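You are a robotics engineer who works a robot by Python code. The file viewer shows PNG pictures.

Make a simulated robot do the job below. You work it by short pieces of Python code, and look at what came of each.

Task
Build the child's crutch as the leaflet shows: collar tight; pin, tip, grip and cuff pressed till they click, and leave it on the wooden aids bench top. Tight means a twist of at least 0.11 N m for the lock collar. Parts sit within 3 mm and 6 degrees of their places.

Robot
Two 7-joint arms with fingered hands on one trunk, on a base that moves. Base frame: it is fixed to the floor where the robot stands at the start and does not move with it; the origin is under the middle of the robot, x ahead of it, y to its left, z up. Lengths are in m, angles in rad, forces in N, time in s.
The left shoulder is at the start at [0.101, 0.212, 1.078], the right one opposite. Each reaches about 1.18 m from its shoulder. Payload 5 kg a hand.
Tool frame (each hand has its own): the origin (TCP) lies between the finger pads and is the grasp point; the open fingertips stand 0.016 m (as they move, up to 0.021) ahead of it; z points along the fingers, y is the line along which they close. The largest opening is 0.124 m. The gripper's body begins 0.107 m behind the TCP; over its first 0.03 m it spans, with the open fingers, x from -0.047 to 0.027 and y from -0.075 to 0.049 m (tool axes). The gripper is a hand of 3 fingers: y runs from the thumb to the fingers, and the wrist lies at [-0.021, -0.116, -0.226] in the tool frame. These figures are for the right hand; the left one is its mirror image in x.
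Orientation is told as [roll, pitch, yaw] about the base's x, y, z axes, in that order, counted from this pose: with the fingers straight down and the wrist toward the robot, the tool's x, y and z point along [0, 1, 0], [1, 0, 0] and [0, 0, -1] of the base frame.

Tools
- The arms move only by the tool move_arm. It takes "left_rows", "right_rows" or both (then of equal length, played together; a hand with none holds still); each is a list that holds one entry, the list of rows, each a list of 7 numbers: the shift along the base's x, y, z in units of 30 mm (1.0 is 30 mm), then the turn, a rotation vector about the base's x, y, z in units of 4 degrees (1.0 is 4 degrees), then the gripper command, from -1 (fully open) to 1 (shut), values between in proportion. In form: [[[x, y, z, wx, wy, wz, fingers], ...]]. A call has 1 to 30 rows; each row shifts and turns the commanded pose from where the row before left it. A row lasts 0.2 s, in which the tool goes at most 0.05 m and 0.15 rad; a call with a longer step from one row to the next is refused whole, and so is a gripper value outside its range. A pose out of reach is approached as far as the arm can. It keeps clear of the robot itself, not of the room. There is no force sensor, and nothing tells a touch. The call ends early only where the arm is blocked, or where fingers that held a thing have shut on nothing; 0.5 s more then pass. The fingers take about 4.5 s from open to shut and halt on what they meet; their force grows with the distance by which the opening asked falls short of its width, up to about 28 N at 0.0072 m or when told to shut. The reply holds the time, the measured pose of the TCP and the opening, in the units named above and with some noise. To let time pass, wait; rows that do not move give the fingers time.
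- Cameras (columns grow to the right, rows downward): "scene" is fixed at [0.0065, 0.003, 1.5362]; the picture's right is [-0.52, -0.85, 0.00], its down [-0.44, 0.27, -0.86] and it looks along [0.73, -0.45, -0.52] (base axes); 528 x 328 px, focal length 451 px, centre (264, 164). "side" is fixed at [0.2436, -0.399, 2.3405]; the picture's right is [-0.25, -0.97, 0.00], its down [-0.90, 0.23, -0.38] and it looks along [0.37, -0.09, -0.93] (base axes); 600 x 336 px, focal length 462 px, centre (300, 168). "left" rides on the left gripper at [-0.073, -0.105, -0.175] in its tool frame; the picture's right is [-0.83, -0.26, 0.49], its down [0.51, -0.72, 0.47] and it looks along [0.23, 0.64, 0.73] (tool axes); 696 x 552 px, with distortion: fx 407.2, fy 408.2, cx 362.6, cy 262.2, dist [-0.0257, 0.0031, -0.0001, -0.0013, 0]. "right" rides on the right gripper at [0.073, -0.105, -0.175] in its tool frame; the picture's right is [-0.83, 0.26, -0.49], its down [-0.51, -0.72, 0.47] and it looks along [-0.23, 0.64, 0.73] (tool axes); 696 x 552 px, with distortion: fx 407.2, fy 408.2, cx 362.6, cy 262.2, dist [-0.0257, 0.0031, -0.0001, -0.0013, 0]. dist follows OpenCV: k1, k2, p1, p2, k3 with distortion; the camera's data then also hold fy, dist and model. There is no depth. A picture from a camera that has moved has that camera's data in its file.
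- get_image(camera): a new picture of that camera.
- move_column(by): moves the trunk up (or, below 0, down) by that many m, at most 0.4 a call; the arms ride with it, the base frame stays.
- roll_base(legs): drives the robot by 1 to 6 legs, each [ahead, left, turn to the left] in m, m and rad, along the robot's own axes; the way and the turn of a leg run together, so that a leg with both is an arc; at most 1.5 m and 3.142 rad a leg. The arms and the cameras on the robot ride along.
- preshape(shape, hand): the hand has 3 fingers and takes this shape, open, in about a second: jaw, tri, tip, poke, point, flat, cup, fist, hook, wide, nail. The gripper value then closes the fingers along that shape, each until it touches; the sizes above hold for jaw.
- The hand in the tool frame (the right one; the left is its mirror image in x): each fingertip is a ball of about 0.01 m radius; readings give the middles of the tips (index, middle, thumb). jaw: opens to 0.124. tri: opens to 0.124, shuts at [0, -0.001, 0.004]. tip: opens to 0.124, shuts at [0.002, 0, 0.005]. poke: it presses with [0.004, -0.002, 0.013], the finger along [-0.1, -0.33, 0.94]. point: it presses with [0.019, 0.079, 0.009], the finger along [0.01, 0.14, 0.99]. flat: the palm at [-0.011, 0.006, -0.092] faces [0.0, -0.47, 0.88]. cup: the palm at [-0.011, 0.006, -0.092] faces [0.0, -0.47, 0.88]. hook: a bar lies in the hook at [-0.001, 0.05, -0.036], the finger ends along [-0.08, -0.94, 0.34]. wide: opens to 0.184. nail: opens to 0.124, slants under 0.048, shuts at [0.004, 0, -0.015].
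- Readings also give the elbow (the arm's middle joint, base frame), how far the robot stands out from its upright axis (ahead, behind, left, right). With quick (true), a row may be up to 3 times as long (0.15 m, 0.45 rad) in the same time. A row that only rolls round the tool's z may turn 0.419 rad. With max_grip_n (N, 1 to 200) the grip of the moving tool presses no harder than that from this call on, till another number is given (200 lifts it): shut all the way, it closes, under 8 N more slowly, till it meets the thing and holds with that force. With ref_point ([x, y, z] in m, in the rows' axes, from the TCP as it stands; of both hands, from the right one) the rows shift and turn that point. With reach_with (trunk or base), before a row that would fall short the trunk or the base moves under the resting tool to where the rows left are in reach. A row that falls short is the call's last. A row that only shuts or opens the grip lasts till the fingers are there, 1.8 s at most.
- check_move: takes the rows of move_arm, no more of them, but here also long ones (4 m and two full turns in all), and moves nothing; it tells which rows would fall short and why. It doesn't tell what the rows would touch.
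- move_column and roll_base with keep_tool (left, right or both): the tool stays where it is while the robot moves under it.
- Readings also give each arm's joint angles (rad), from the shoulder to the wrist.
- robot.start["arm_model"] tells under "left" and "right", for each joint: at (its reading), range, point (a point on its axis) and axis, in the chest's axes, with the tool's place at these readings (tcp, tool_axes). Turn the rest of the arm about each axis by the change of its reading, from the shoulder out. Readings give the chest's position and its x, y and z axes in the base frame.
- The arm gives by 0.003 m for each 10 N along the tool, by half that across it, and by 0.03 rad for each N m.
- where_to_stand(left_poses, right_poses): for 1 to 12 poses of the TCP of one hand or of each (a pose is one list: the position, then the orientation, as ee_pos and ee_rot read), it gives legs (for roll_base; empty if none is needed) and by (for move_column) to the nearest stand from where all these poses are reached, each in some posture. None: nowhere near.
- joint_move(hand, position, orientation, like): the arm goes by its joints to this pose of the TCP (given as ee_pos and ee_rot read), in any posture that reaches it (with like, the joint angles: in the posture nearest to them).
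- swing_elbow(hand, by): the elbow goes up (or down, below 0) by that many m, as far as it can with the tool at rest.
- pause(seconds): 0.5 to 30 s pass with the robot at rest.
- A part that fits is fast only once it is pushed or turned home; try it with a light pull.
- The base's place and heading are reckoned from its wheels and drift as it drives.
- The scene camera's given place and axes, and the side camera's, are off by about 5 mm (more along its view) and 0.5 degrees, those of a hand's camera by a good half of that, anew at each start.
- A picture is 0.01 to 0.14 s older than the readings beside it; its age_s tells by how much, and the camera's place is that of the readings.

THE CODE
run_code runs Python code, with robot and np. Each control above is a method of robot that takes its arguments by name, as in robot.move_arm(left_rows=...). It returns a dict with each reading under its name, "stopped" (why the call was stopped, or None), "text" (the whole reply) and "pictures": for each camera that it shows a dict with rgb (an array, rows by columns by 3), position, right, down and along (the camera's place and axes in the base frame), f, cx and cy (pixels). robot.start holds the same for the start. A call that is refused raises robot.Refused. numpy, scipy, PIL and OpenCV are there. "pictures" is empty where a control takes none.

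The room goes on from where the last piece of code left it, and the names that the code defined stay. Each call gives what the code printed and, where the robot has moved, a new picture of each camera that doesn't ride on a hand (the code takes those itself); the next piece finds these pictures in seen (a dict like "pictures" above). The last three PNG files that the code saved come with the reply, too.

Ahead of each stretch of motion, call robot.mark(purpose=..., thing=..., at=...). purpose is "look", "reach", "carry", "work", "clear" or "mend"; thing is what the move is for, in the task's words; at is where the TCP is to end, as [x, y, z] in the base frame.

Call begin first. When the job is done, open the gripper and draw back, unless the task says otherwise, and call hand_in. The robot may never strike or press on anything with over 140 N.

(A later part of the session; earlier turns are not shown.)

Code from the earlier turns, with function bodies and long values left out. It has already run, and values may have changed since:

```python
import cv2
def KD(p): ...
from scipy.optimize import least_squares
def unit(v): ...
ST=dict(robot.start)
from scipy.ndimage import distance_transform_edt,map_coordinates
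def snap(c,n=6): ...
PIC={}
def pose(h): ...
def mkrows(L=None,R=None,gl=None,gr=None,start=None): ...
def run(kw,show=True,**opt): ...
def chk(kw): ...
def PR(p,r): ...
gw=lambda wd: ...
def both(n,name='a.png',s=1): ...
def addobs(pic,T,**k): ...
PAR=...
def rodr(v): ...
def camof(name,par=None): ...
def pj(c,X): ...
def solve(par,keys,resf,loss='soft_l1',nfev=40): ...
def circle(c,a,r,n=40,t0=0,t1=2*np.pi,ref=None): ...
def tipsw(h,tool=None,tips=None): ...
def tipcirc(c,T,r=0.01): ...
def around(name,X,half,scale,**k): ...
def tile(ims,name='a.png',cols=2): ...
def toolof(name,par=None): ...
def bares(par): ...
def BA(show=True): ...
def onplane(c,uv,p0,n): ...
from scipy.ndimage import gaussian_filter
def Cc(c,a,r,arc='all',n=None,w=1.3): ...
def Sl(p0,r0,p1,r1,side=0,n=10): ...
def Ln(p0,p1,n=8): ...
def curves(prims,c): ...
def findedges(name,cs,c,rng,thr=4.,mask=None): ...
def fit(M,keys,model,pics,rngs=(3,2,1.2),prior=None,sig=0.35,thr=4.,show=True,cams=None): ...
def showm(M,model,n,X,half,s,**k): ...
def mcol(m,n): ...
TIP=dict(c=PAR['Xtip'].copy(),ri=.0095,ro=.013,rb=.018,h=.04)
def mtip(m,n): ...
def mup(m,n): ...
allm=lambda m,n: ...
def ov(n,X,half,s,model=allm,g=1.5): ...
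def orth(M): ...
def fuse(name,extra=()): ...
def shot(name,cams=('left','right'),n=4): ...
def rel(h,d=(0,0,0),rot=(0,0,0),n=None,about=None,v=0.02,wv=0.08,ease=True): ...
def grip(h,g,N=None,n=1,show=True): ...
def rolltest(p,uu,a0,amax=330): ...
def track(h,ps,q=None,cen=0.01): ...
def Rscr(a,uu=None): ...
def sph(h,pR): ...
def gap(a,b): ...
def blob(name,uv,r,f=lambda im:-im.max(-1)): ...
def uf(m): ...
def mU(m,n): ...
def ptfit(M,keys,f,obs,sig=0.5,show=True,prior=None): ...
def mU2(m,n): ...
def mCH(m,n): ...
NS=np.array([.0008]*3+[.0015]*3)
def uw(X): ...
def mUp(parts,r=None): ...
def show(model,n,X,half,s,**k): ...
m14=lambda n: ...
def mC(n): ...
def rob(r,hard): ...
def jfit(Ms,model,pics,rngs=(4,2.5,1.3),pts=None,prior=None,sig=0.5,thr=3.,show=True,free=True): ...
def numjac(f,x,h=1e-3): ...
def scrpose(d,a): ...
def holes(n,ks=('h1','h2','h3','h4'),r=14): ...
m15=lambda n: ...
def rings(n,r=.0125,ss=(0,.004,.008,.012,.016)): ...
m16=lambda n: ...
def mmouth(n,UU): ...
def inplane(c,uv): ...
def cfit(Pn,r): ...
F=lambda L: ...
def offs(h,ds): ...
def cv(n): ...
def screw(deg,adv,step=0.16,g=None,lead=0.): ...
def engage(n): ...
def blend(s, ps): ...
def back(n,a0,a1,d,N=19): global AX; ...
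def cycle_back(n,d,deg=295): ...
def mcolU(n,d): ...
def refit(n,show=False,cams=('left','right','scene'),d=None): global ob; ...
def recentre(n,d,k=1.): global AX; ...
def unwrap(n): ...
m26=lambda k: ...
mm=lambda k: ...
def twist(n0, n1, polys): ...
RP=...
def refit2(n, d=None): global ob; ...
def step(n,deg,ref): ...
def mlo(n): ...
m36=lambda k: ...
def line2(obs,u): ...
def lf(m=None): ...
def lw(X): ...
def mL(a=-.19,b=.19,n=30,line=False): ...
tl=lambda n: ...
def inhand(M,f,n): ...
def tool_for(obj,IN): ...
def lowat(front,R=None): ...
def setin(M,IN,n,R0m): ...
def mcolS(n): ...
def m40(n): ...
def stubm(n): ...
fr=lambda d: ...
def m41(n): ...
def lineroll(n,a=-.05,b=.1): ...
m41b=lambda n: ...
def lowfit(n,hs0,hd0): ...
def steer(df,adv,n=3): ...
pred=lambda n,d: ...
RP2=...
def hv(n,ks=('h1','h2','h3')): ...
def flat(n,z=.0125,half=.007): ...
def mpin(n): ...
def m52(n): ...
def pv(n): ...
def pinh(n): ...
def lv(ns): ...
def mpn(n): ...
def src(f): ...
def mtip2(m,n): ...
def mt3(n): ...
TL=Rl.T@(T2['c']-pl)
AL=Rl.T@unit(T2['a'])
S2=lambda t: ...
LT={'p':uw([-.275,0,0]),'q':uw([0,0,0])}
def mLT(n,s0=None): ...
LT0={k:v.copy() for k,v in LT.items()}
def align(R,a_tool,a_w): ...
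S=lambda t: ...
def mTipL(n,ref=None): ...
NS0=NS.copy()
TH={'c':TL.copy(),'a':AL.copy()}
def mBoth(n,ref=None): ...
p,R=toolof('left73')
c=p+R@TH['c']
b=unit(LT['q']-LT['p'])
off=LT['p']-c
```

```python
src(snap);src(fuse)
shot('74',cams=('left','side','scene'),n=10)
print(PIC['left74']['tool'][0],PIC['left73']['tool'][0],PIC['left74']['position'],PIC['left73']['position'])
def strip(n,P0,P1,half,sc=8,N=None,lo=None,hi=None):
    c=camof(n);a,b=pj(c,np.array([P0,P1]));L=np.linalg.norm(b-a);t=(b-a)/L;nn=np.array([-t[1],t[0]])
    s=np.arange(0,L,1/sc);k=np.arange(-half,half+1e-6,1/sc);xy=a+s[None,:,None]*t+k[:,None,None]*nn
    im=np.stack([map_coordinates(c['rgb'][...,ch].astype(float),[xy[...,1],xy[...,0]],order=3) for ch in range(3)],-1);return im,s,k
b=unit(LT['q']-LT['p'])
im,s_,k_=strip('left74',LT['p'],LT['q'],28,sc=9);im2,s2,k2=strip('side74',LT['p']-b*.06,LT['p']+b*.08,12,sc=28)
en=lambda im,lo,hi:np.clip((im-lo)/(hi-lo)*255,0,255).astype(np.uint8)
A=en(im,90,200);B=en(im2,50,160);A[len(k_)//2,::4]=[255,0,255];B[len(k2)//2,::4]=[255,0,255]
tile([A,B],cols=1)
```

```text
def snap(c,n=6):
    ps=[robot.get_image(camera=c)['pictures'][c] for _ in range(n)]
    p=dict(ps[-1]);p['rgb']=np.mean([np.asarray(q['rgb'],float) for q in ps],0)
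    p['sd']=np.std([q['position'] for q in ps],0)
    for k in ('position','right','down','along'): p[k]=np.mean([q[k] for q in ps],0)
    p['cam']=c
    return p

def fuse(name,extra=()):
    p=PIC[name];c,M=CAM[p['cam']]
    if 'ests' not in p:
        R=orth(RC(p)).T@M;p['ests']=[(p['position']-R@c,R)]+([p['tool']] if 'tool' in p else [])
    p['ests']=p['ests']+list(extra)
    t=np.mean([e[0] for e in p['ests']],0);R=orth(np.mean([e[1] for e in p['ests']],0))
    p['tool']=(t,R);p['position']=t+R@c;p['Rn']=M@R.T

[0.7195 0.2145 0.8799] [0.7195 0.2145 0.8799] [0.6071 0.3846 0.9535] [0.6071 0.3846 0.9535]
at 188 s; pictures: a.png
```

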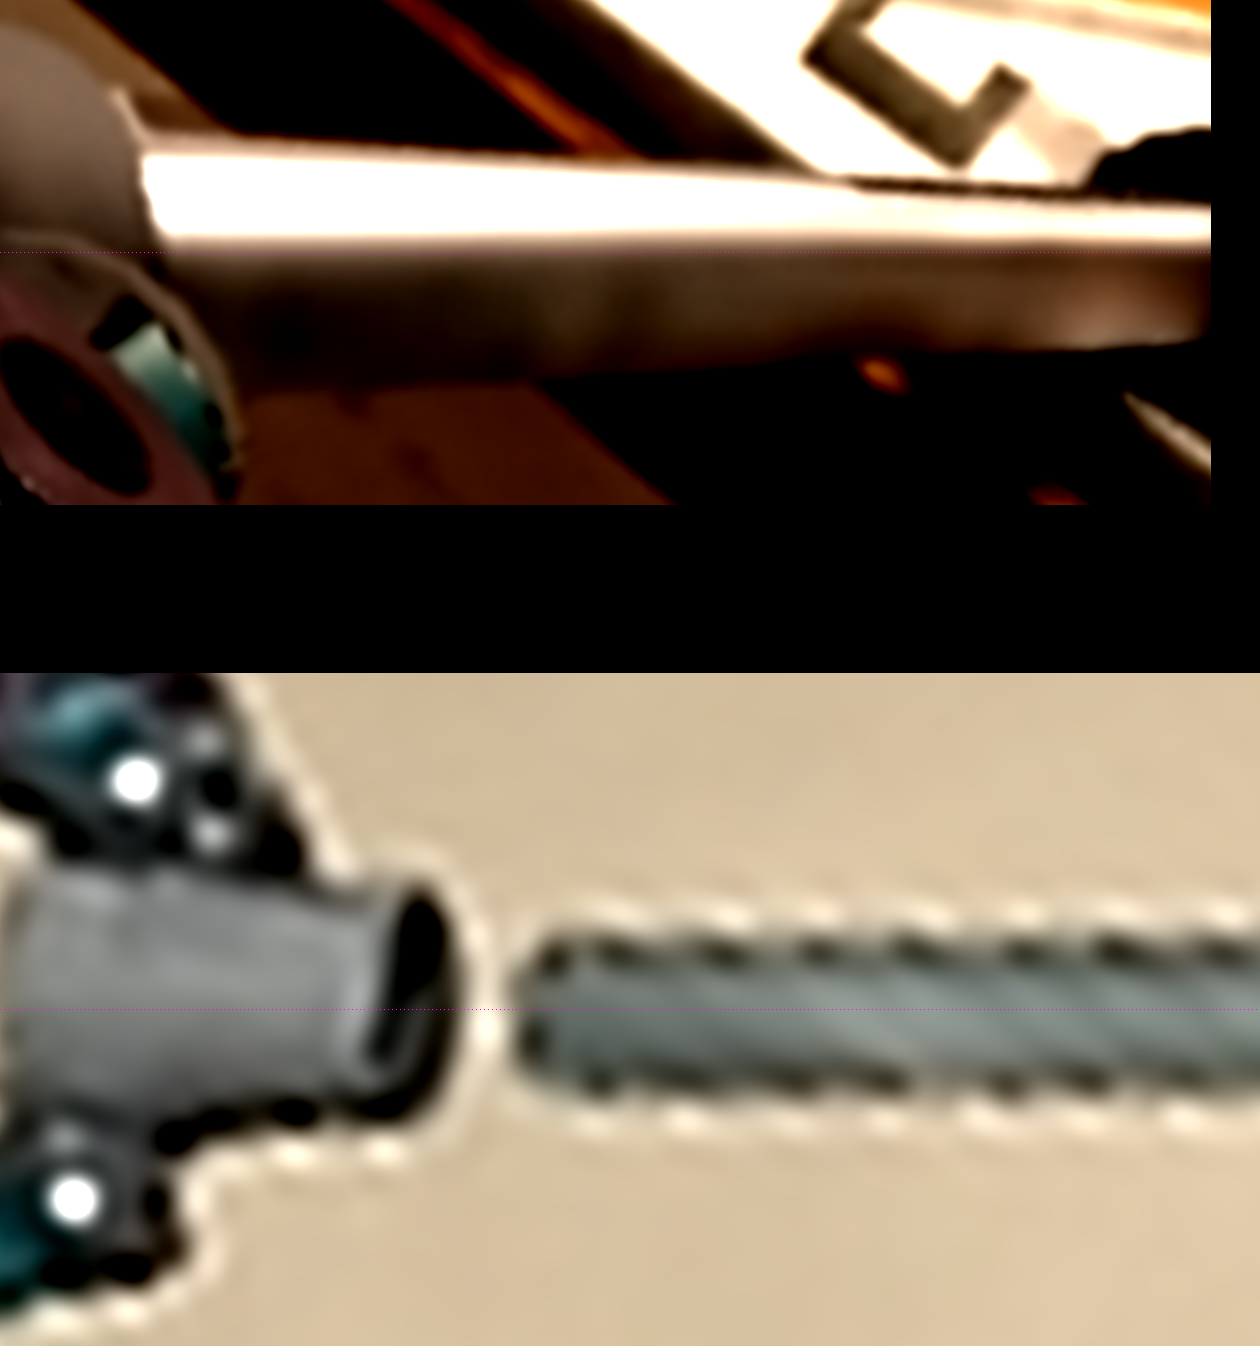

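```python
PIC['left74']['occ']=PIC['left73']['occ'];PAR['n_left74']=np.array([.0003,0,.003,0,0,0])
LT['p']=np.array([.7245,.1676,.8712]);LT['q']=np.array([.7373,-.1083,.8768]);TH={'c':TL.copy(),'a':AL.copy()}
def report(k):
    p,R=toolof('left'+k);c=p+R@TH['c'];b=unit(LT['q']-LT['p']);off=LT['p']-c;print('tube end - mouth',(off*1e3).round(1),'ax %.1f'%(off@b*1e3),'lat',((off-b*(off@b))*1e3).round(1),'ang',np.cross(R@unit(TH['a']),b).round(3));return off,b
jfit([(LT,['p','q']),(TH,['c','a'])],mBoth,['left74','side74','scene74'],rngs=(2,1.5,1.3),thr=1.5,prior=lambda:np.r_[(LT['q']-LT0['q'])/.0008,(TH['c']-TL)/.0006,(TH['a']-AL)/.01])
off,b=report('74')
def stripm(n,P0,P1,half,sc,lo,hi,model):
    im,s,k=strip(n,P0,P1,half,sc);A=np.ascontiguousarray(en(im,lo,hi));c=camof(n);a,b_=pj(c,np.array([P0,P1]));t=unit(b_-a);nn=np.array([-t[1],t[0]])
    for L in curves(model(n),c):
        uv=pj(c,L)-a
        for x,y in zip(uv@t*sc,(uv@nn+half)*sc): cv2.circle(A,(int(round(x)),int(round(y))),2,(255,0,255),-1)
    return A
tile([stripm('left74',LT['p']-b*.05,LT['q'],32,9,60,220,mBoth),stripm('side74',LT['p']-b*.06,LT['p']+b*.1,8,28,50,160,mBoth)],cols=1)
```

```text
left74 115/164 0.31 | side74 102/112 0.31 | scene74 71/96 0.31
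  p [726.2 167.7 870.5]+-[1.3 1.5 1.5]  q [ 737.3 -108.3  877.7]+-[0.6 0.8 0.5]  c [ 4.9  1.6 36.1]+-[0.2 0.4 0.5]  a [  0.9  17.3 999.8]+-[5.1 7.5 9.9]  n_left74 [-1.8 -0.3  3.8 -0.9  0.6 -2. ]
tube end - mouth [  5.6 -10.4  -8.2] ax 10.4 lat [ 5.1 -0.  -8.5] ang [-0.03  -0.002 -0.017]
at 188 s; pictures: a.png
```

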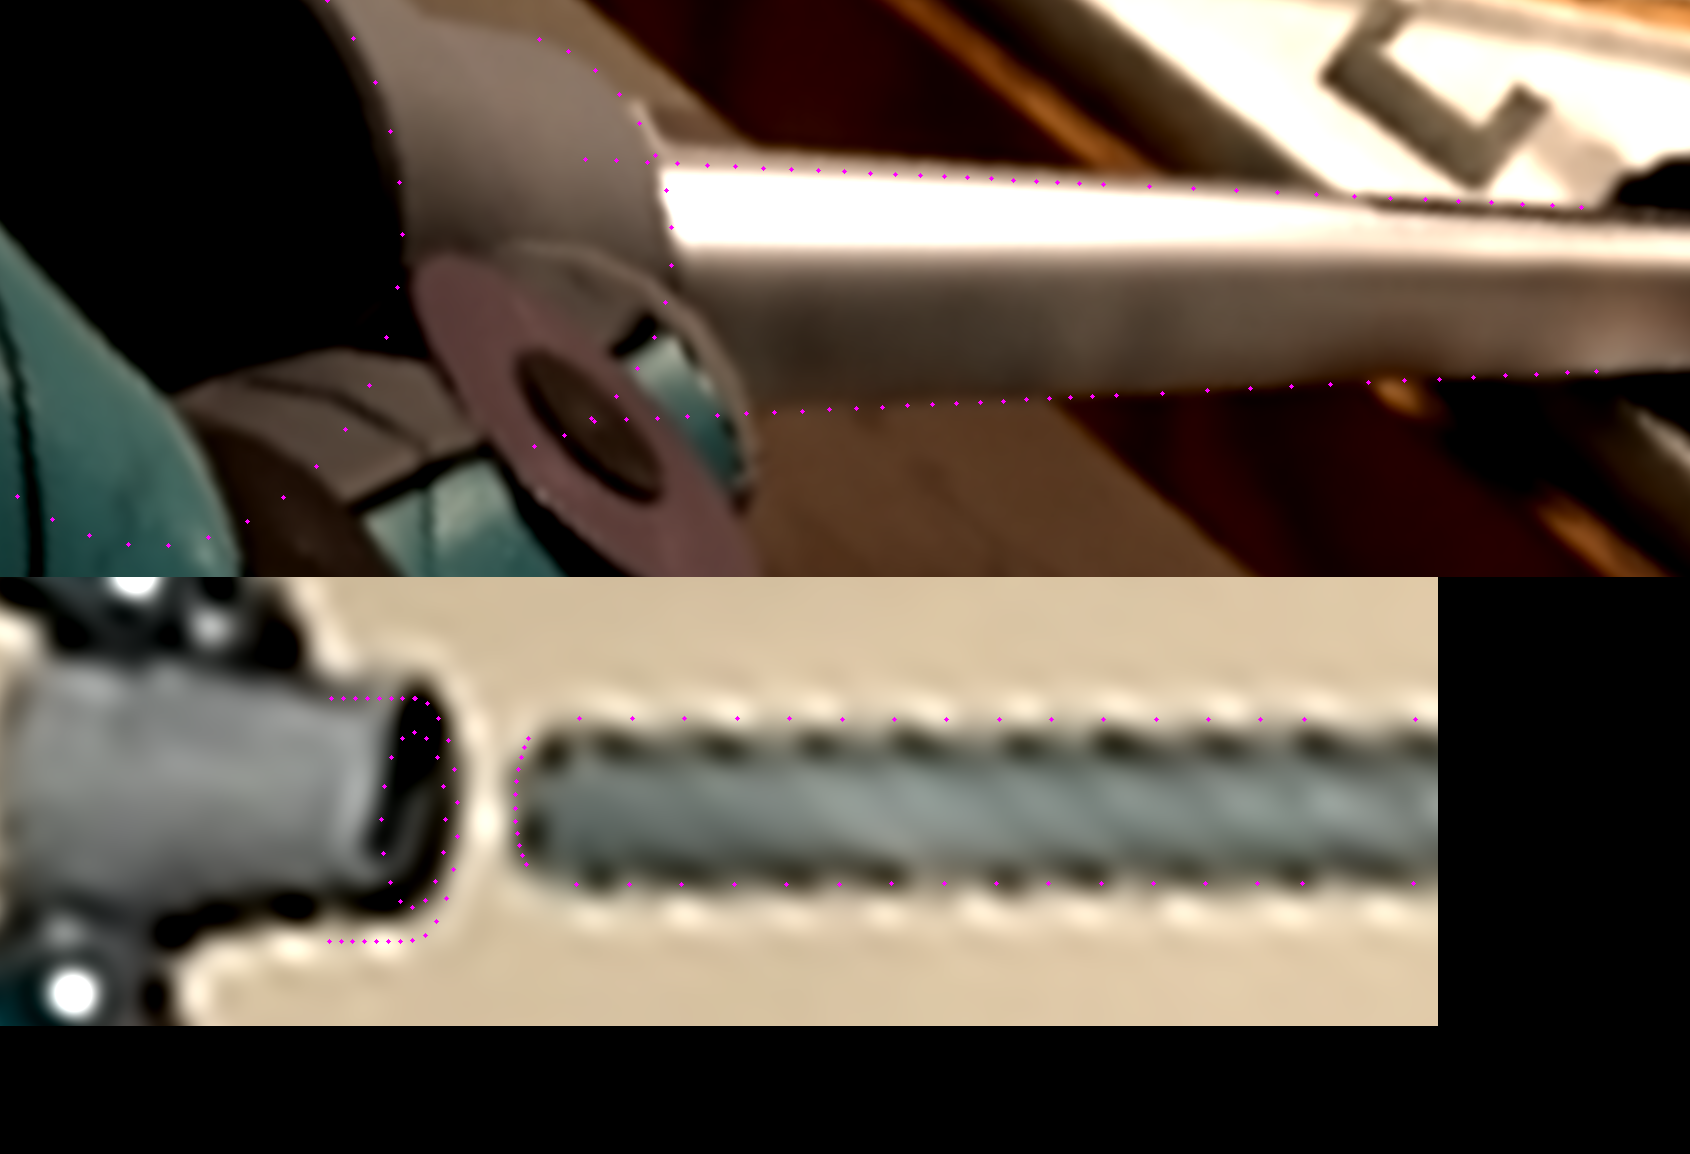

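```python
def unstrip(n,P0,P1,half,sc,pts):
    c=camof(n);a,b_=pj(c,np.array([P0,P1]));t=unit(b_-a);nn=np.array([-t[1],t[0]]);pts=np.array(pts,float);return a+pts[:,:1]/sc*t+(pts[:,1:]/sc-half)*nn
EL=unstrip('left74',LT['p']-b*.05,LT['q'],32,9,[(760,146),(900,157),(1100,171),(1330,188),(780,413),(1000,403),(1400,379),(1600,372)])
ES=unstrip('side74',LT['p']-b*.06,LT['p']+b*.1,8,28,[(700,808),(1300,807),(415,802)])
def ray(c,uv):
    K,Dd=KD(c);nn=cv2.undistortPoints(np.array(uv,float).reshape(-1,1,2),K,Dd)[:,0];d=np.c_[nn,np.ones(len(nn))]@c['R'];return d/np.linalg.norm(d,axis=1,keepdims=True)
def ldist(n,uv,P,a):
    c=camof(n);m=np.cross(ray(c,uv),a);m/=np.linalg.norm(m,axis=1,keepdims=True);return m@(P-c['position'])
def pri():
    b=unit(LT['q']-LT['p']);p,R=toolof('left74');c=p+R@TH['c']
    return np.r_[(LT['q']-LT0['q'])/.0008,(TH['c']-TL)/.0006,(TH['a']-AL)/.01,(np.abs(ldist('left74',EL,LT['p'],b))-.0095)/.0003,ldist('side74',ES[:2],LT['p'],b)/.0005,ldist('side74',ES[2:],c,b)/.0005]
def m2(n):
    m=mBoth(n);cam=PIC[n]['cam'];return m[2:] if cam=='left' else [m[2],m[4]] if cam=='side' else m
LT['p']=np.array([.7245,.1676,.8712]);PAR['n_left74']=np.array([.001,0,.003,0,0,0])
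jfit([(LT,['p','q']),(TH,['c','a'])],m2,['left74','side74','scene74'],rngs=(2,1.5,1.3),thr=2.5,prior=pri)
off,b=report('74');print((ldist('left74',EL,LT['p'],b)*1e3).round(1),pri()[-3:])
```

```text
left74 47/96 0.49 | side74 0/24 -1.00 | scene74 37/96 0.38
  p [644.1 143.  893.8]+-[28.8 95.4  8. ]  q [ 721.3 -112.7  872.7]+-[0.6 0.8 0.5]  c [ 3.8  0.5 35.7]+-[0.3 0.4 0.5]  a [ 16.8   0.7 999.5]+-[6.  7.9 9.9]  n_left74 [-65.8 -20.8   3.6 -46.9 -16.9  75.2]
tube end - mouth [-14.3 -15.2  12.5] ax 9.4 lat [-17.1  -6.2  13.3] ang [0.104 0.017 0.173]
[  7.4   8.1   9.5  12.2  -8.1  -8.5  -9.3 -11.3] [  6.129  -20.2314  -4.8446]
at 188 s; pictures: none, as the robot has not moved
```

```python
Pp=np.array([.7262,.1677,.8705]);Qq=np.array([.7373,-.1083,.8777]);b=unit(Qq-Pp)
ES=unstrip('side74',Pp-b*.06,Pp+b*.1,8,28,[(700,808-577),(1300,807-577),(415,802-577)])
LT['p']=np.array([.7245,.1676,.8712]);LT['q']=Qq.copy();PAR['n_left74']=np.array([.001,0,.003,0,0,0]);TH={'c':TL.copy(),'a':AL.copy()}
jfit([(LT,['p','q']),(TH,['c','a'])],m2,['left74','side74','scene74'],rngs=(2,1.5,1.3),thr=2.5,prior=pri)
off,b=report('74');print((ldist('left74',EL,LT['p'],b)*1e3).round(1),pri()[-3:])
```

```text
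left74 56/96 0.37 | side74 24/24 0.08 | scene74 71/96 0.27
  p [723.6 166.2 874.4]+-[0.7 1.4 1.2]  q [ 737.4 -108.3  877.7]+-[0.6 0.8 0.6]  c [ 4.8  1.4 35.9]+-[0.3 0.4 0.5]  a [ -0.2  15.1 999.9]+-[5.2 7.5 9.9]  n_left74 [ 1.2  0.7  1.9 -1.4 -0.1 -3.7]
tube end - mouth [  0.2 -13.1  -2.5] ax 13.1 lat [-0.5 -0.1 -2.6] ang [-0.014 -0.001 -0.003]
[ 9.8  9.7  9.6  9.5 -9.9 -9.9 -9.3 -9.5] [ 0.7299  0.2862 -0.256 ]
at 188 s; pictures: none, as the robot has not moved
```

```python
p,R=toolof('left74');c=p+R@TH['c'];ang=np.cross(R@unit(TH['a']),b)
d=off-b*.003
robot.mark(purpose='work',thing='tip',at=list(map(float,p+off+b*.028)))
run(mkrows(L=rel('left',d,ang,n=2,about=pose('left')[0]+R@TH['c'])))
shot('75',cams=('left','right','side','scene'),n=8)
PIC['left75']['occ']=PIC['left73']['occ'];PAR['n_left75']=PAR['n_left74'].copy()
SP=(LT['p'].copy(),LT['q'].copy(),b.copy())
tile([stripm('left75',LT['p']-b*.05,LT['q'],32,9,60,220,mBoth),stripm('side75',LT['p']-b*.06,LT['p']+b*.1,8,28,50,160,mBoth)],cols=1);report('75');
```

```text
t 188.8 stopped: None
left [0.7207, 0.2032, 0.8768] [-1.579, -0.003, 0.04] w 0.0274 q [0.579, 0.867, -0.234, 1.246, 2.634, -1.004, -0.264] elb [0.1757, 0.3518, 0.9719]
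left joints allow a turn about the tool's z of : [1.222, -2.443]
tube end - mouth [-0.5 -1.7  0.5] ax 1.7 lat [-0.6 -0.   0.4] ang [-0.002 -0.    -0.   ]
at 189 s; pictures: scene, side, a.png
```

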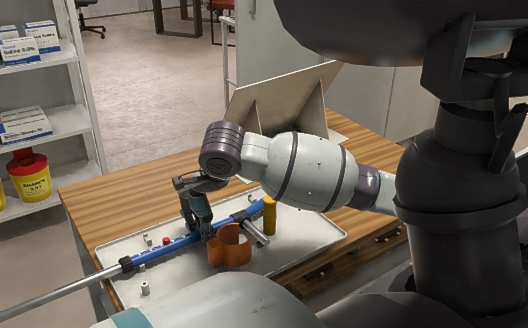

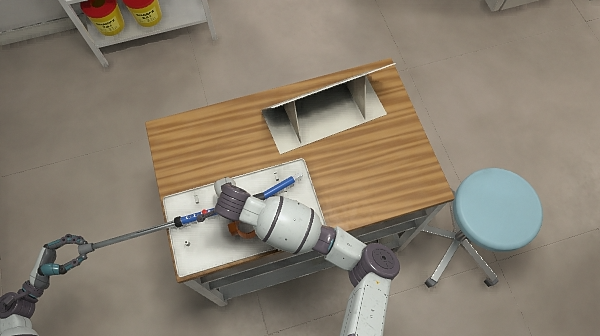

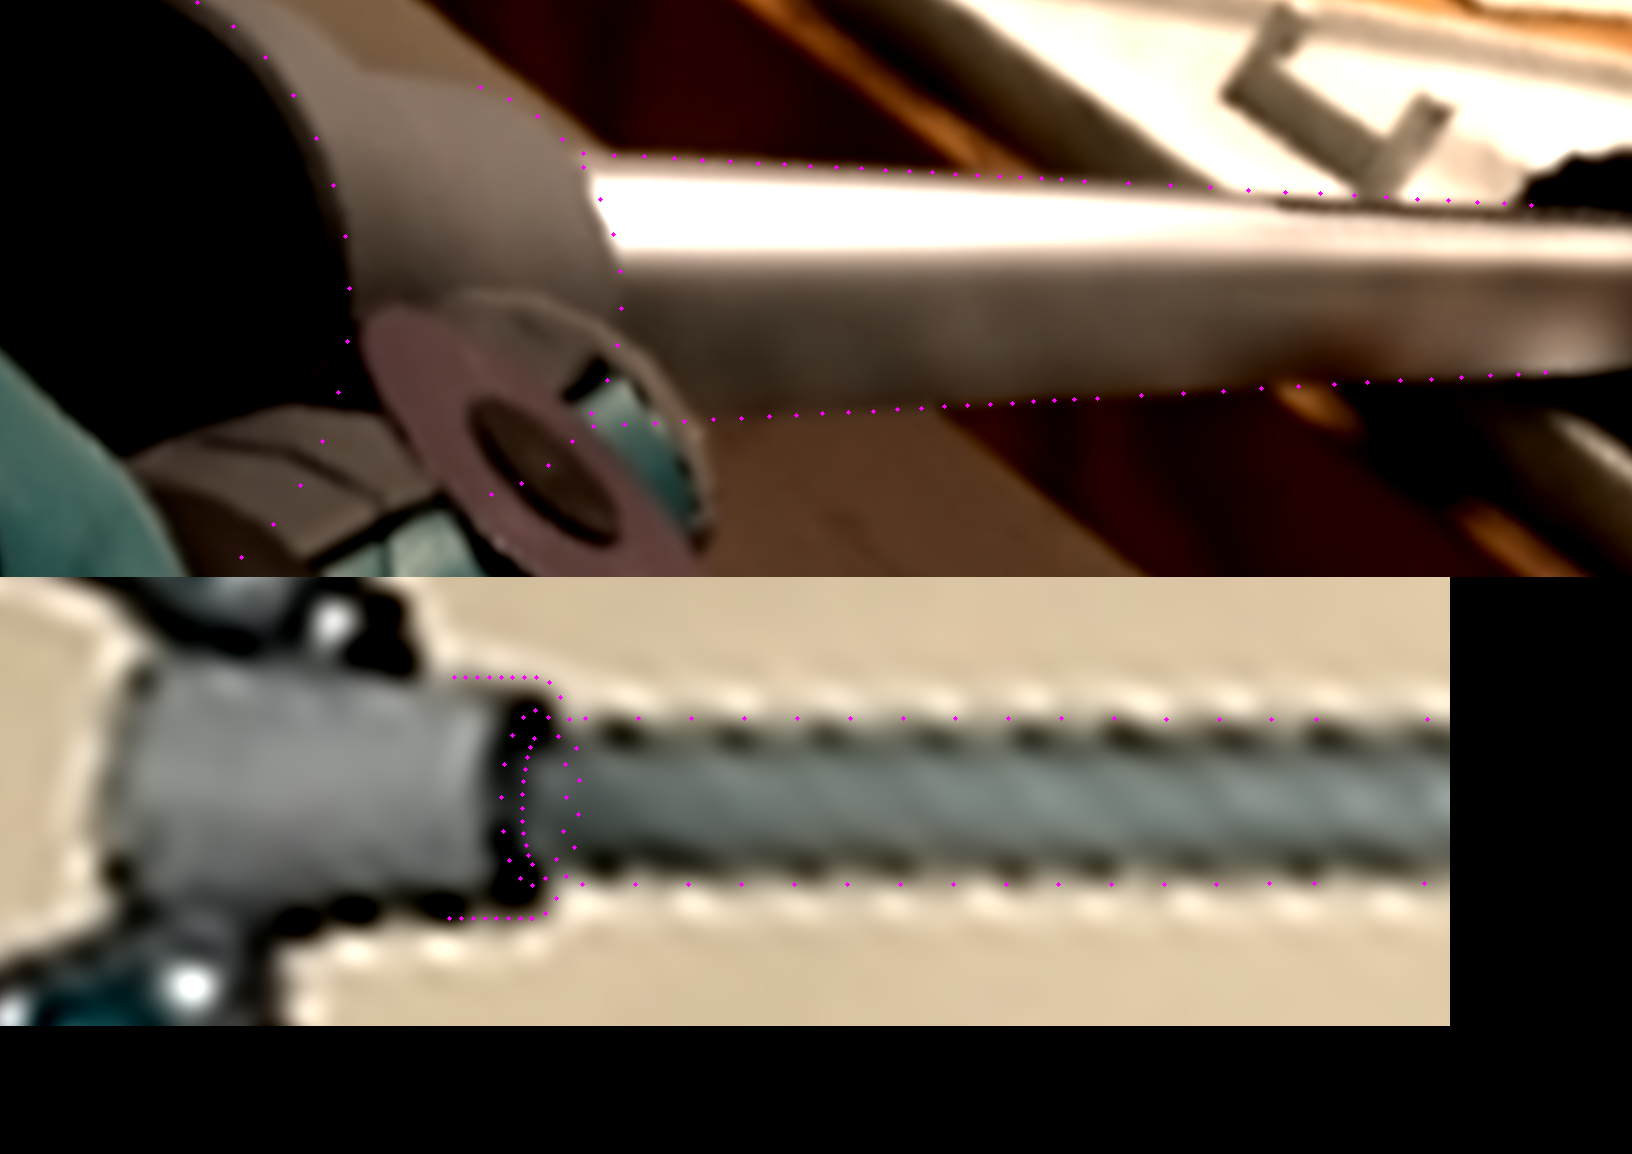

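```python
NS[:]=NS0
print(RP,RP2)
run(mkrows(L=offs('left',[b*s+np.array([-.0002,0,.0003]) for s in (.002,.005,.009,.014)])))
shot('76',cams=('left','right','side','scene'),n=6);PAR['n_left76']=PAR['n_left74'].copy()
RPt=[[(0,10),(420,10),(440,140),(380,190),(110,55),(0,120)],[(130,120),(300,200),(290,240),(130,180)]]
LPt=[[(420,20),(690,20),(690,300),(420,300)],[(200,470),(470,470),(480,545),(200,545)]]
print('R give',twist('right75','right76',RPt),'L moved',twist('left75','left76',LPt))
tile([stripm('left76',LT['p']-b*.05,LT['q'],32,9,60,220,mBoth),stripm('side76',LT['p']-b*.06,LT['p']+b*.1,8,28,50,160,mBoth)],cols=1);report('76');
```

```text
[[(200, 5), (690, 5), (690, 160), (620, 160), (520, 120), (450, 130), (380, 215), (300, 170), (130, 70)], [(5, 200), (40, 200), (300, 380), (300, 420), (200, 440), (190, 545), (5, 545)]] [[(200, 5), (690, 5), (690, 150), (620, 150), (520, 120), (450, 130), (380, 215), (300, 230), (80, 120), (60, 60)], [(5, 240), (40, 240), (300, 390), (300, 420), (200, 440), (190, 545), (5, 545)]]
t 190.0 stopped: None
left [0.7203, 0.1913, 0.8775] [-1.579, -0.002, 0.04] w 0.0274 q [0.553, 0.799, -0.131, 1.279, 2.501, -1.012, -0.188] elb [0.1682, 0.3336, 0.9464]
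left joints allow a turn about the tool's z of : [1.222, -2.443]
R give [ 0.23  0.06 -0.35 -0.75 -0.91 -0.  ] L moved [ -0.45 -23.37   0.11  -2.4    0.93   2.55]
tube end - mouth [-0.5 11.3 -0.9] ax -11.3 lat [ 0.1 -0.  -0.8] ang [-0.002 -0.    -0.001]
at 190 s; pictures: scene, side, a.png
```

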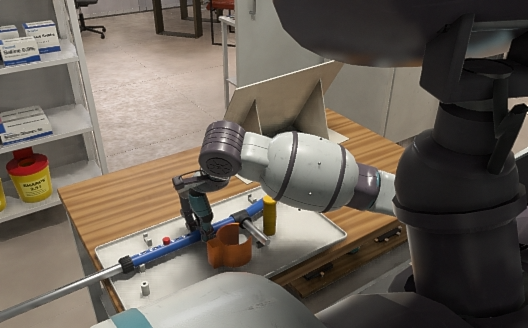

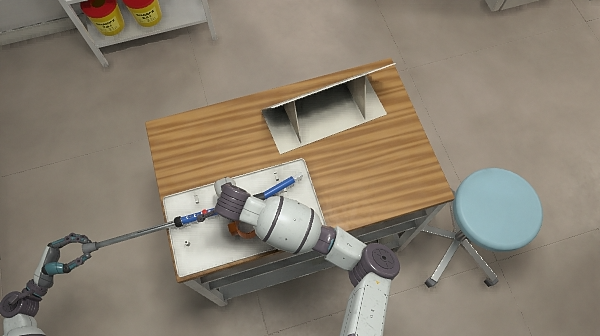

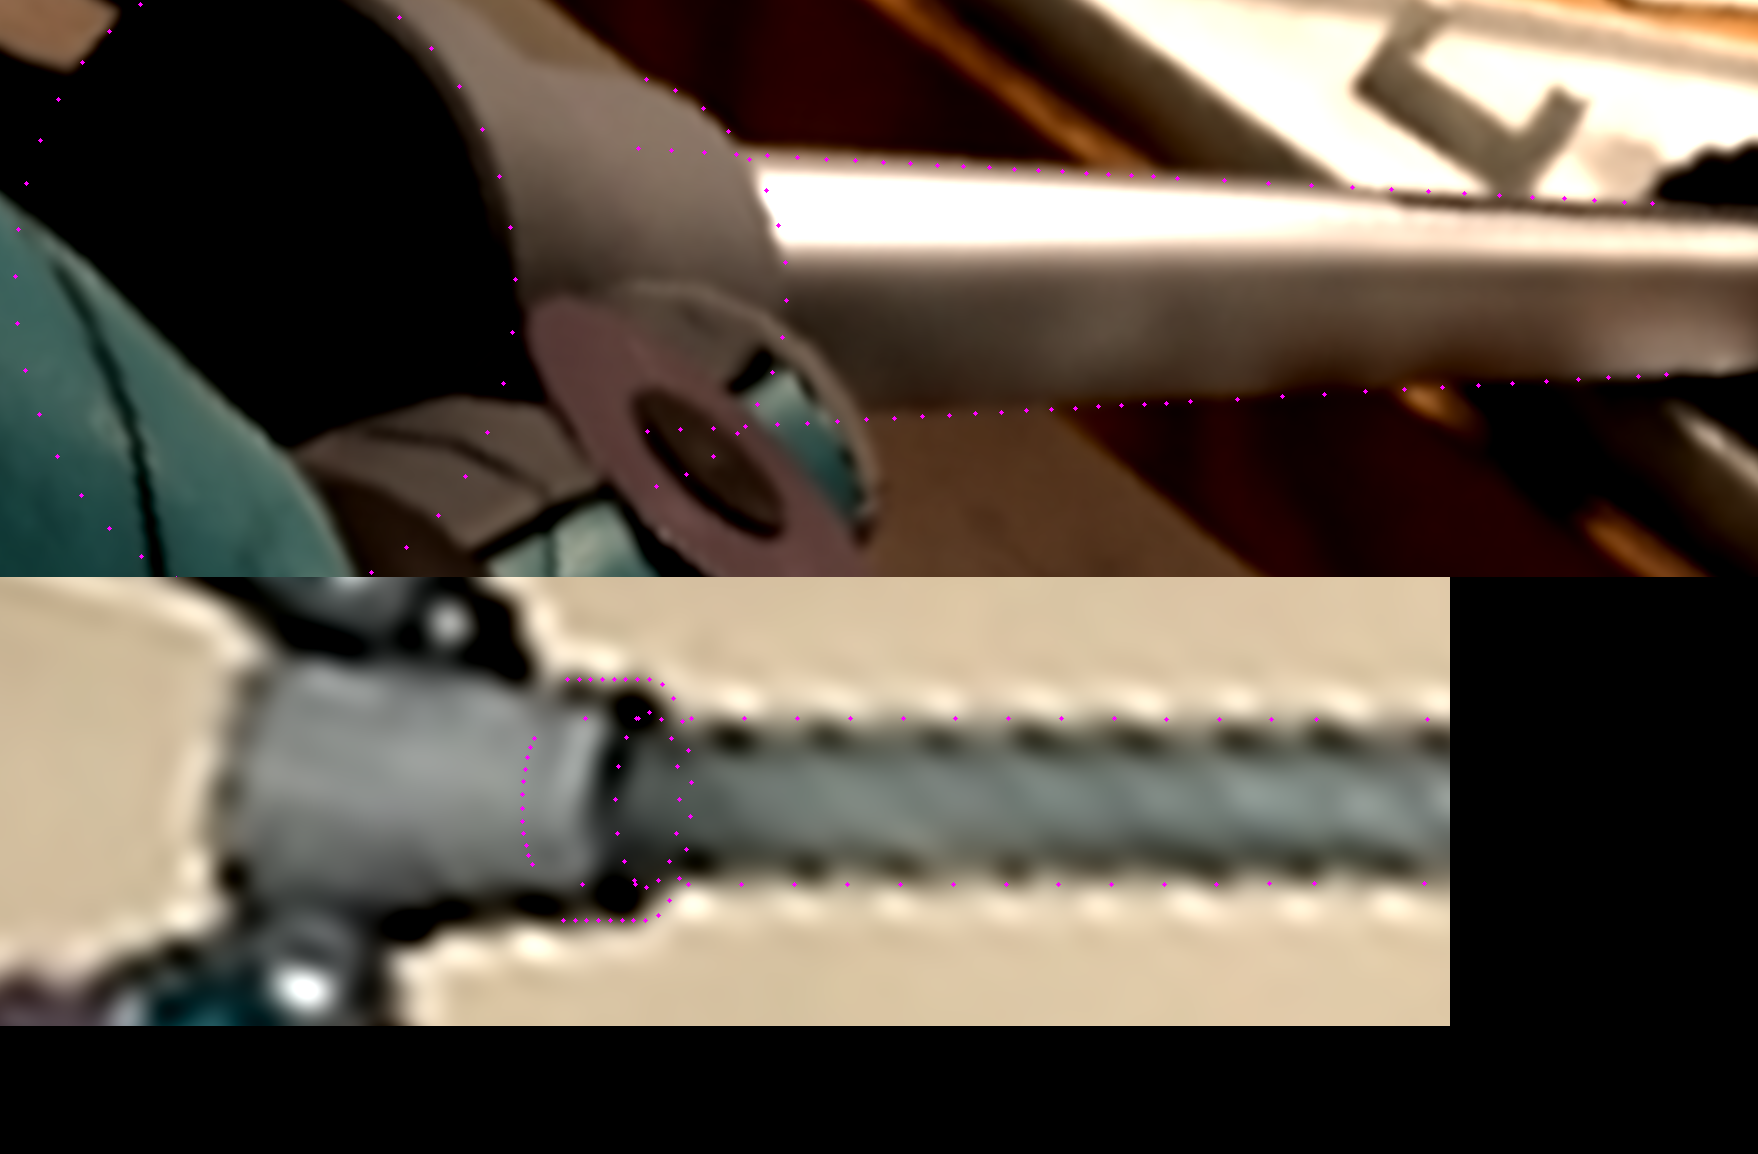

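```python
def shift(n0,n1,poly,x0=(0,0),ch=None,sm=.8):
    g=[gaussian_filter(np.log(np.clip(PIC[n]['rgb'],0,255)+10),(sm,sm,0)) for n in (n0,n1)]
    if np.ndim(poly)==1: a,b_,c_,d_=poly;poly=[(a,b_),(c_,b_),(c_,d_),(a,d_)]
    m=np.zeros(g[0].shape[:2],np.uint8);cv2.fillPoly(m,[np.round(poly).astype(np.int32)],1);ys,xs=np.where(m>0);A=g[0][ys,xs]
    def r(x):
        B=np.stack([map_coordinates(g[1][...,c],[ys+x[1],xs+x[0]],order=1,mode='nearest') for c in range(3)],1);e=B-A;return ((e-np.median(e,0))/.04).ravel()
    return least_squares(r,np.array(x0,float),loss='soft_l1',jac=lambda x:numjac(r,x,.1)).x
def along(n0,n1,X,a,half,guess=0.):
    c=camof(n0);uv=pj(c,X)[0];J=(pj(c,X+a*.001)[0]-uv);hx,hy=(half,half) if np.isscalar(half) else half
    s=shift(n0,n1,(uv[0]-hx,uv[1]-hy,uv[0]+hx,uv[1]+hy),J*guess);return round(float(s@J/(J@J)),2),round(float(np.cross(unit(J),s)),2)
p75,R75=toolof('left75');M75=p75+R75@TH['c'];cmd=14
def state(k):
    print('cmd',cmd,'| tip moved',along('side75','side'+k,M75-b*.036,b,(4,4),cmd-1),'| hand',along('side75','side'+k,M75-b*.09,b,(14,20),cmd-1),'| crutch moved',along('scene75','scene'+k,uw([0,0,0]),b,8),along('scene75','scene'+k,uw([.095,0,.02]),b,5),
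      '| in R',along('right75','right'+k,uw([.11,0,.012]),b,12),'| foot in L px',shift('left75','left'+k,[(360,310),(372,322),(384,325),(384,355),(362,355)]).round(2),'| R give',twist('right75','right'+k,RP2))
state('76')
run(mkrows(L=offs('left',[b*s for s in (.003,.007,.011,.014)])));cmd+=14
shot('77',cams=('left','right','side','scene'),n=6);state('77')
```

```text
cmd 14 | tip moved (12.37, 0.02) | hand (12.35, 0.07) | crutch moved (0.44, 0.04) (0.69, 0.07) | in R (0.19, 0.29) | foot in L px [-0.08 -0.02] | R give [ 0.04 -0.1   0.04 -0.14  0.14  0.52]
t 191.3 stopped: None
left [0.7211, 0.1786, 0.8774] [-1.577, 0.0, 0.043] w 0.0276 q [0.543, 0.757, -0.082, 1.3, 2.426, -1.012, -0.148] elb [0.1681, 0.3196, 0.9338]
left joints allow a turn about the tool's z of : [1.396, -2.443]
cmd 28 | tip moved (23.43, -0.27) | hand (23.54, -0.11) | crutch moved (3.24, 0.06) (3.35, -0.01) | in R (0.85, 0.66) | foot in L px [-0.42 -0.54] | R give [-0.08  0.33  0.25 -3.29  0.49 -2.78]
at 191 s; pictures: scene, side
```

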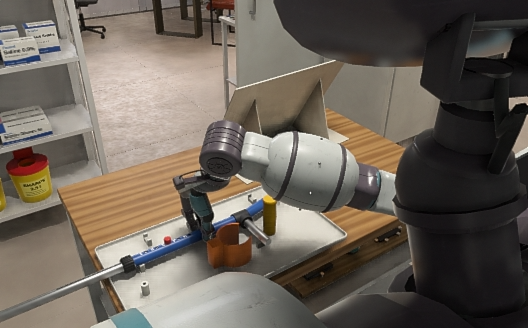

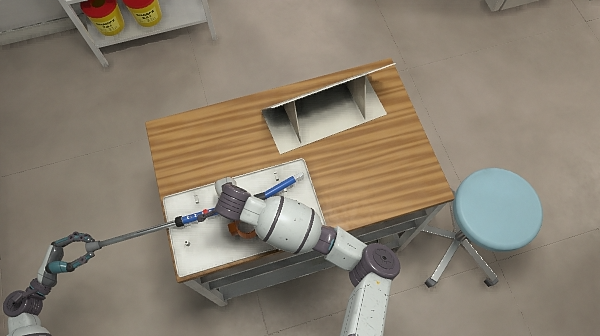

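```python
run(mkrows(L=offs('left',[b*s for s in (.003,.006)])));cmd+=6
shot('78',cams=('left','right','side','scene'),n=6)
def state(k,g=None,gc=0,gr=0):
    g=cmd-5 if g is None else g
    t=along('side75','side'+k,M75-b*.036,b,(4,4),g);c1=along('scene75','scene'+k,uw([0,0,0]),b,8,gc)
    print('cmd',cmd,'| tip moved',t,'| hand',along('side75','side'+k,M75-b*.09,b,(14,20),g),'| crutch moved',c1,along('scene75','scene'+k,uw([.095,0,.02]),b,5,gc),'| REL %.1f'%(t[0]-c1[0]),
      '| in R',along('right75','right'+k,uw([.11,0,.012]),b,20,gr),'| foot in L px',shift('left75','left'+k,[(360,310),(372,322),(384,325),(384,355),(362,355)]).round(2),'| R hand',along('scene75','scene'+k,uw([.18,-.02,.05]),b,10,gc))
state('78',gc=5,gr=1);state('77',23,3,1)
tile([around('right'+k,(330,330),(170,110),2.4) for k in('75','78')]+[around('left'+k,(400,370),(170,110),2.4) for k in('75','78')])
```

```text
t 192.0 stopped: None
left [0.7232, 0.1755, 0.8778] [-1.577, 0.0, 0.043] w 0.0276 q [0.541, 0.756, -0.082, 1.309, 2.423, -1.004, -0.145] elb [0.169, 0.3181, 0.9346]
left joints allow a turn about the tool's z of : [1.396, -2.618]
cmd 34 | tip moved (27.09, -0.14) | hand (27.84, -0.15) | crutch moved (5.71, -0.01) (5.77, -0.0) | REL 21.4 | in R (1.58, 1.03) | foot in L px [-0.66 -0.74] | R hand (4.32, -0.1)
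cmd 34 | tip moved (23.44, -0.27) | hand (23.54, -0.11) | crutch moved (3.24, 0.06) (3.35, -0.01) | REL 20.2 | in R (0.88, 0.64) | foot in L px [-0.42 -0.54] | R hand (2.53, -0.06)
at 192 s; pictures: scene, side, a.png
```

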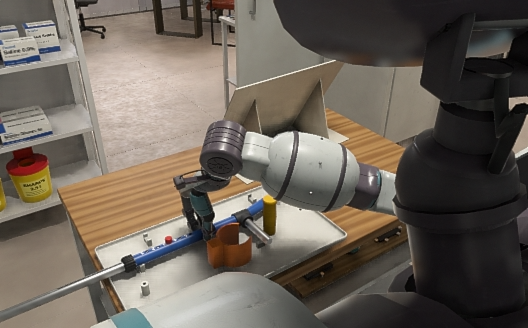

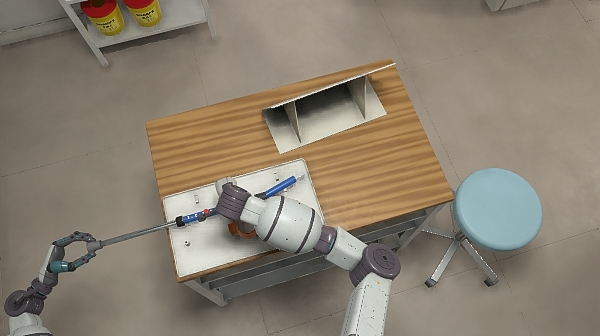

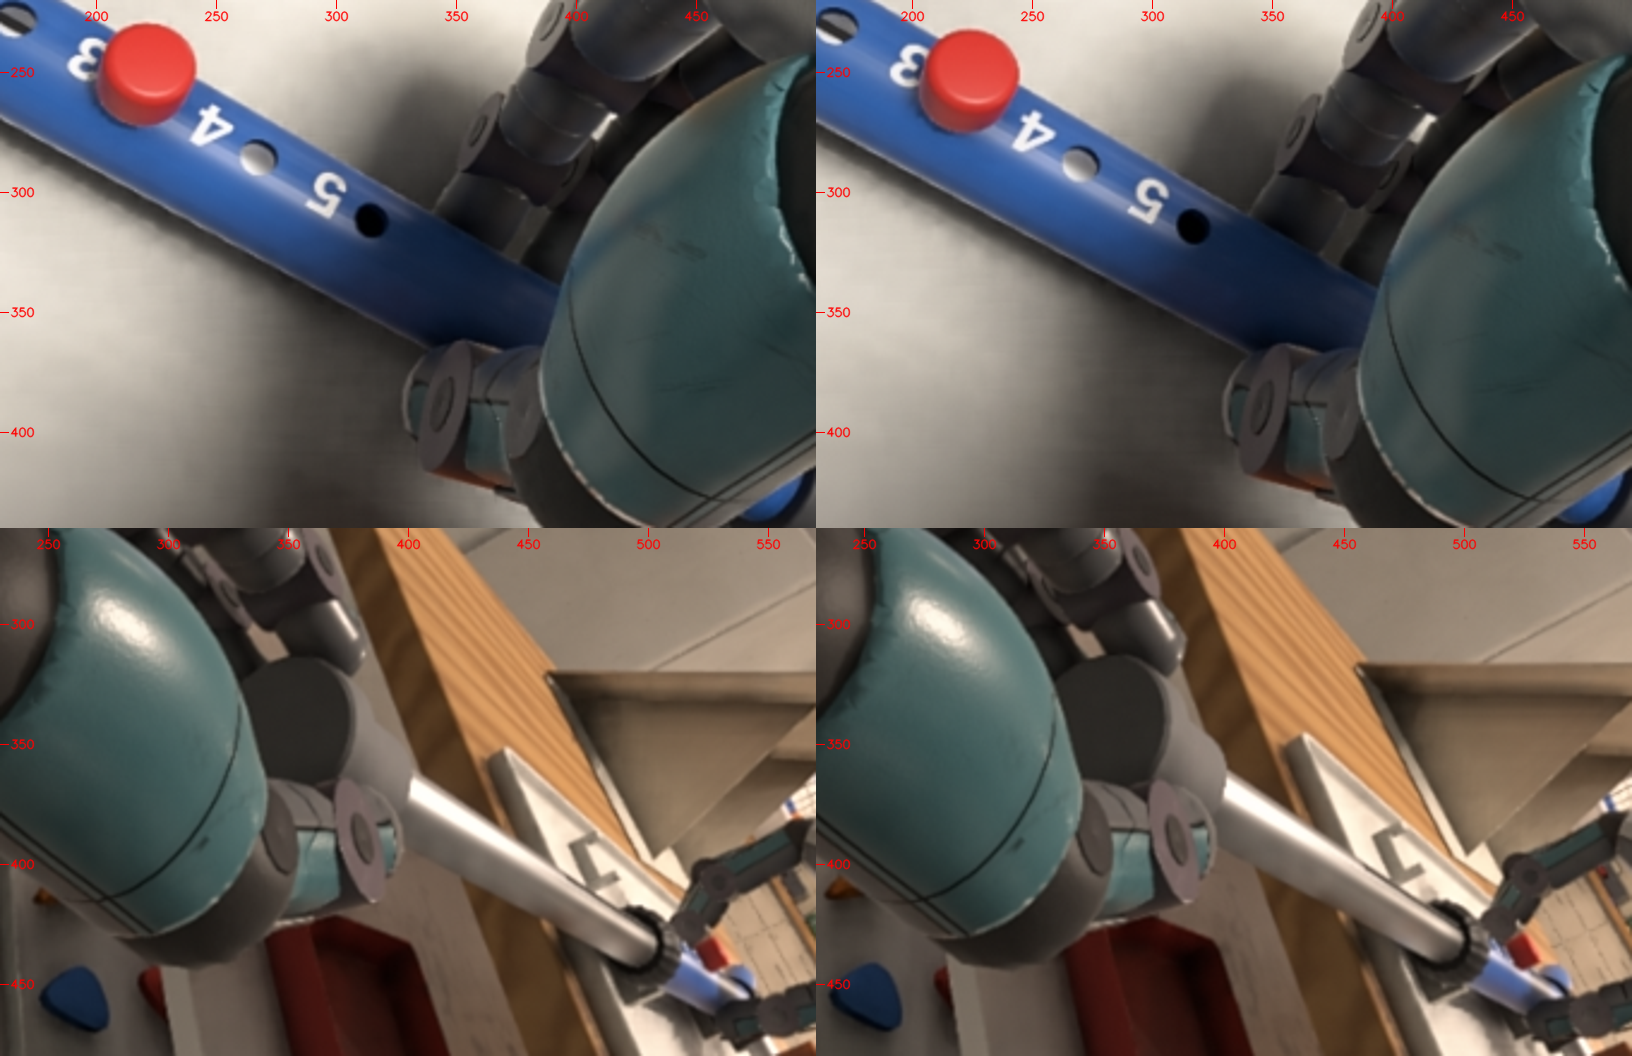

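```python
run(mkrows(L=offs('left',[b*s for s in (.003,.006)])));cmd+=6
shot('79',cams=('left','right','side','scene'),n=6);state('79',g=32,gc=7,gr=2)
```

```text
t 192.9 stopped: None
left [0.7239, 0.1684, 0.8775] [-1.578, -0.001, 0.044] w 0.0276 q [0.538, 0.75, -0.084, 1.323, 2.417, -0.991, -0.141] elb [0.1675, 0.3167, 0.9326]
left joints allow a turn about the tool's z of : [1.396, -2.618]
cmd 40 | tip moved (33.85, -0.26) | hand (34.14, -0.12) | crutch moved (7.66, 0.0) (7.72, -0.14) | REL 26.2 | in R (2.31, 1.31) | foot in L px [-0.76 -0.47] | R hand (5.33, -0.21)
at 193 s; pictures: scene, side
```

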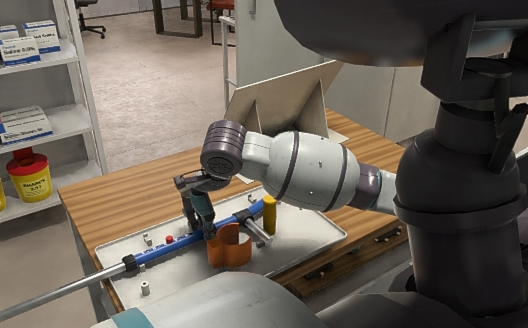

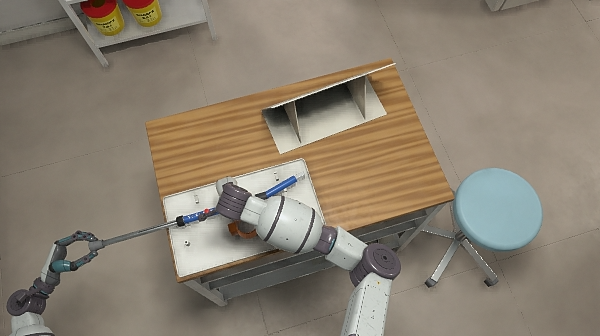

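```python
run(mkrows(L=offs('left',[b*s for s in (.0025,.005)])));cmd+=5
shot('80',cams=('left','right','side','scene'),n=6);state('80',g=37,gc=9,gr=3)
```

```text
t 193.6 stopped: None
left [0.7232, 0.1639, 0.8768] [-1.578, -0.003, 0.044] w 0.0276 q [0.536, 0.747, -0.087, 1.328, 2.414, -0.984, -0.14] elb [0.1674, 0.3174, 0.9313]
left joints allow a turn about the tool's z of : [1.396, -2.618]
cmd 45 | tip moved (38.63, -0.11) | hand (38.64, -0.23) | crutch moved (7.37, -0.03) (7.46, -0.1) | REL 31.3 | in R (2.25, 1.32) | foot in L px [-0.41 -0.55] | R hand (5.16, -0.19)
at 194 s; pictures: scene, side
```

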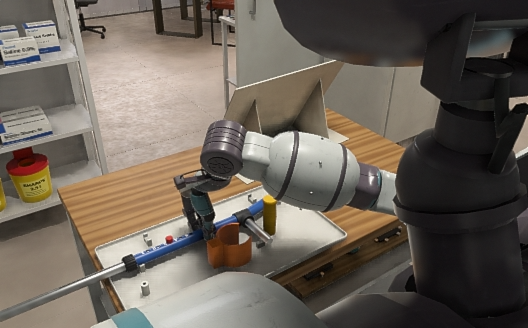

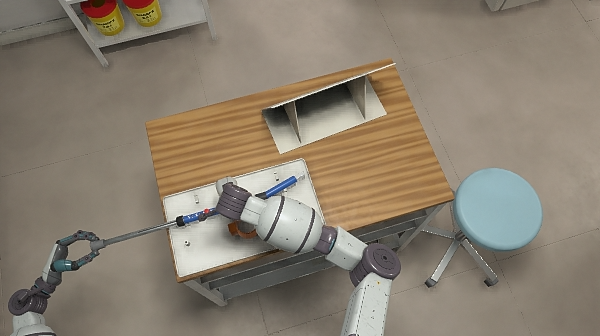

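```python
run(mkrows(L=offs('left',[b*s for s in (.003,.006)])));cmd+=6
shot('81',cams=('left','right','side','scene'),n=6);state('81',g=42,gc=9,gr=3)
```

```text
t 194.4 stopped: None
left [0.723, 0.1624, 0.878] [-1.578, -0.004, 0.047] w 0.0278 q [0.536, 0.744, -0.087, 1.333, 2.409, -0.979, -0.138] elb [0.1646, 0.3146, 0.9287]
left joints allow a turn about the tool's z of : [1.396, -2.618]
cmd 51 | tip moved (41.28, -0.33) | hand (41.38, -0.37) | crutch moved (9.5, -0.13) (9.63, -0.2) | REL 31.8 | in R (2.94, 1.49) | foot in L px [-0.88 -0.88] | R hand (6.82, -0.16)
at 194 s; pictures: scene, side
```

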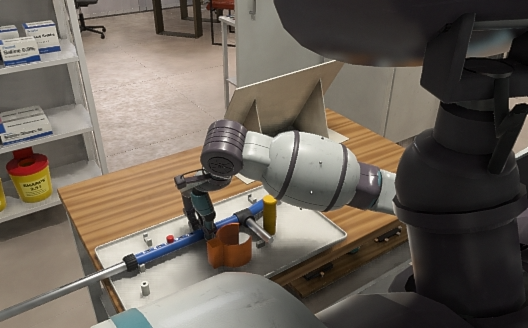

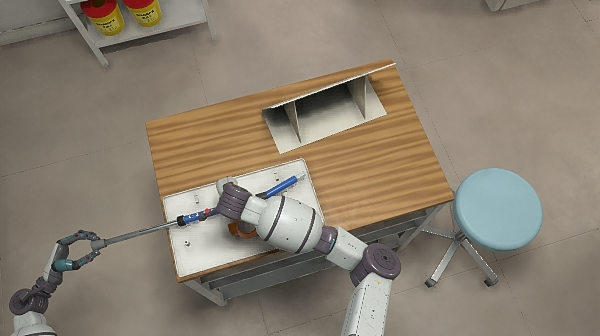

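```python
run(mkrows(L=offs('left',[b*s for s in (.003,.006)])));cmd+=6
shot('82',cams=('left','right','side','scene'),n=6);state('82',g=44,gc=12,gr=4)
```

```text
t 195.1 stopped: None
left [0.7247, 0.1573, 0.8791] [-1.578, -0.002, 0.047] w 0.0279 q [0.534, 0.742, -0.089, 1.344, 2.403, -0.969, -0.133] elb [0.1662, 0.3159, 0.931]
left joints allow a turn about the tool's z of : [1.396, -2.618]
cmd 57 | tip moved (44.6, -0.34) | hand (45.05, -0.41) | crutch moved (12.97, -0.16) (13.29, -0.32) | REL 31.6 | in R (5.77, 1.75) | foot in L px [-0.97 -0.92] | R hand (8.19, -0.56)
at 195 s; pictures: scene, side
```

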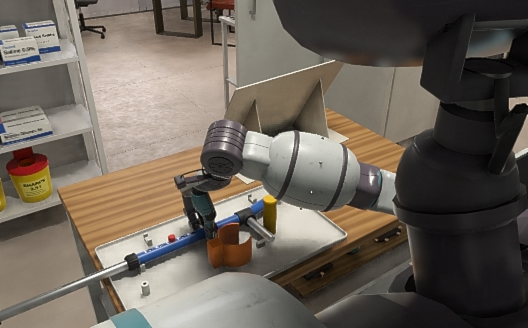

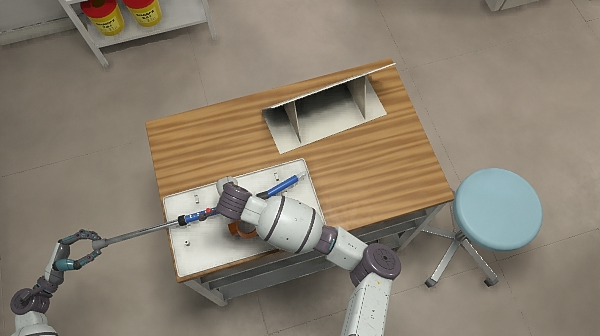

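```python
robot.mark(purpose='work',thing='tip',at=list(map(float,pose('left')[0]-b*.016)))
run(mkrows(L=offs('left',[-b*s for s in (.006,.015,.022,.027)])));cmd-=27
shot('83',cams=('left','right','side','scene'),n=6);state('83',g=32,gc=0,gr=2)
```

```text
t 196.3 stopped: None
left [0.7222, 0.1711, 0.8777] [-1.579, -0.005, 0.039] w 0.0274 q [0.541, 0.745, -0.075, 1.312, 2.409, -1.009, -0.14] elb [0.1707, 0.3152, 0.9282]
left joints allow a turn about the tool's z of : [1.396, -2.443]
cmd 30 | tip moved (32.16, -0.21) | hand (31.72, -0.1) | crutch moved (3.18, 0.02) (3.23, -0.09) | REL 29.0 | in R (3.75, 0.79) | foot in L px [0.31 0.08] | R hand (0.6, -0.22)
at 196 s; pictures: scene, side
```

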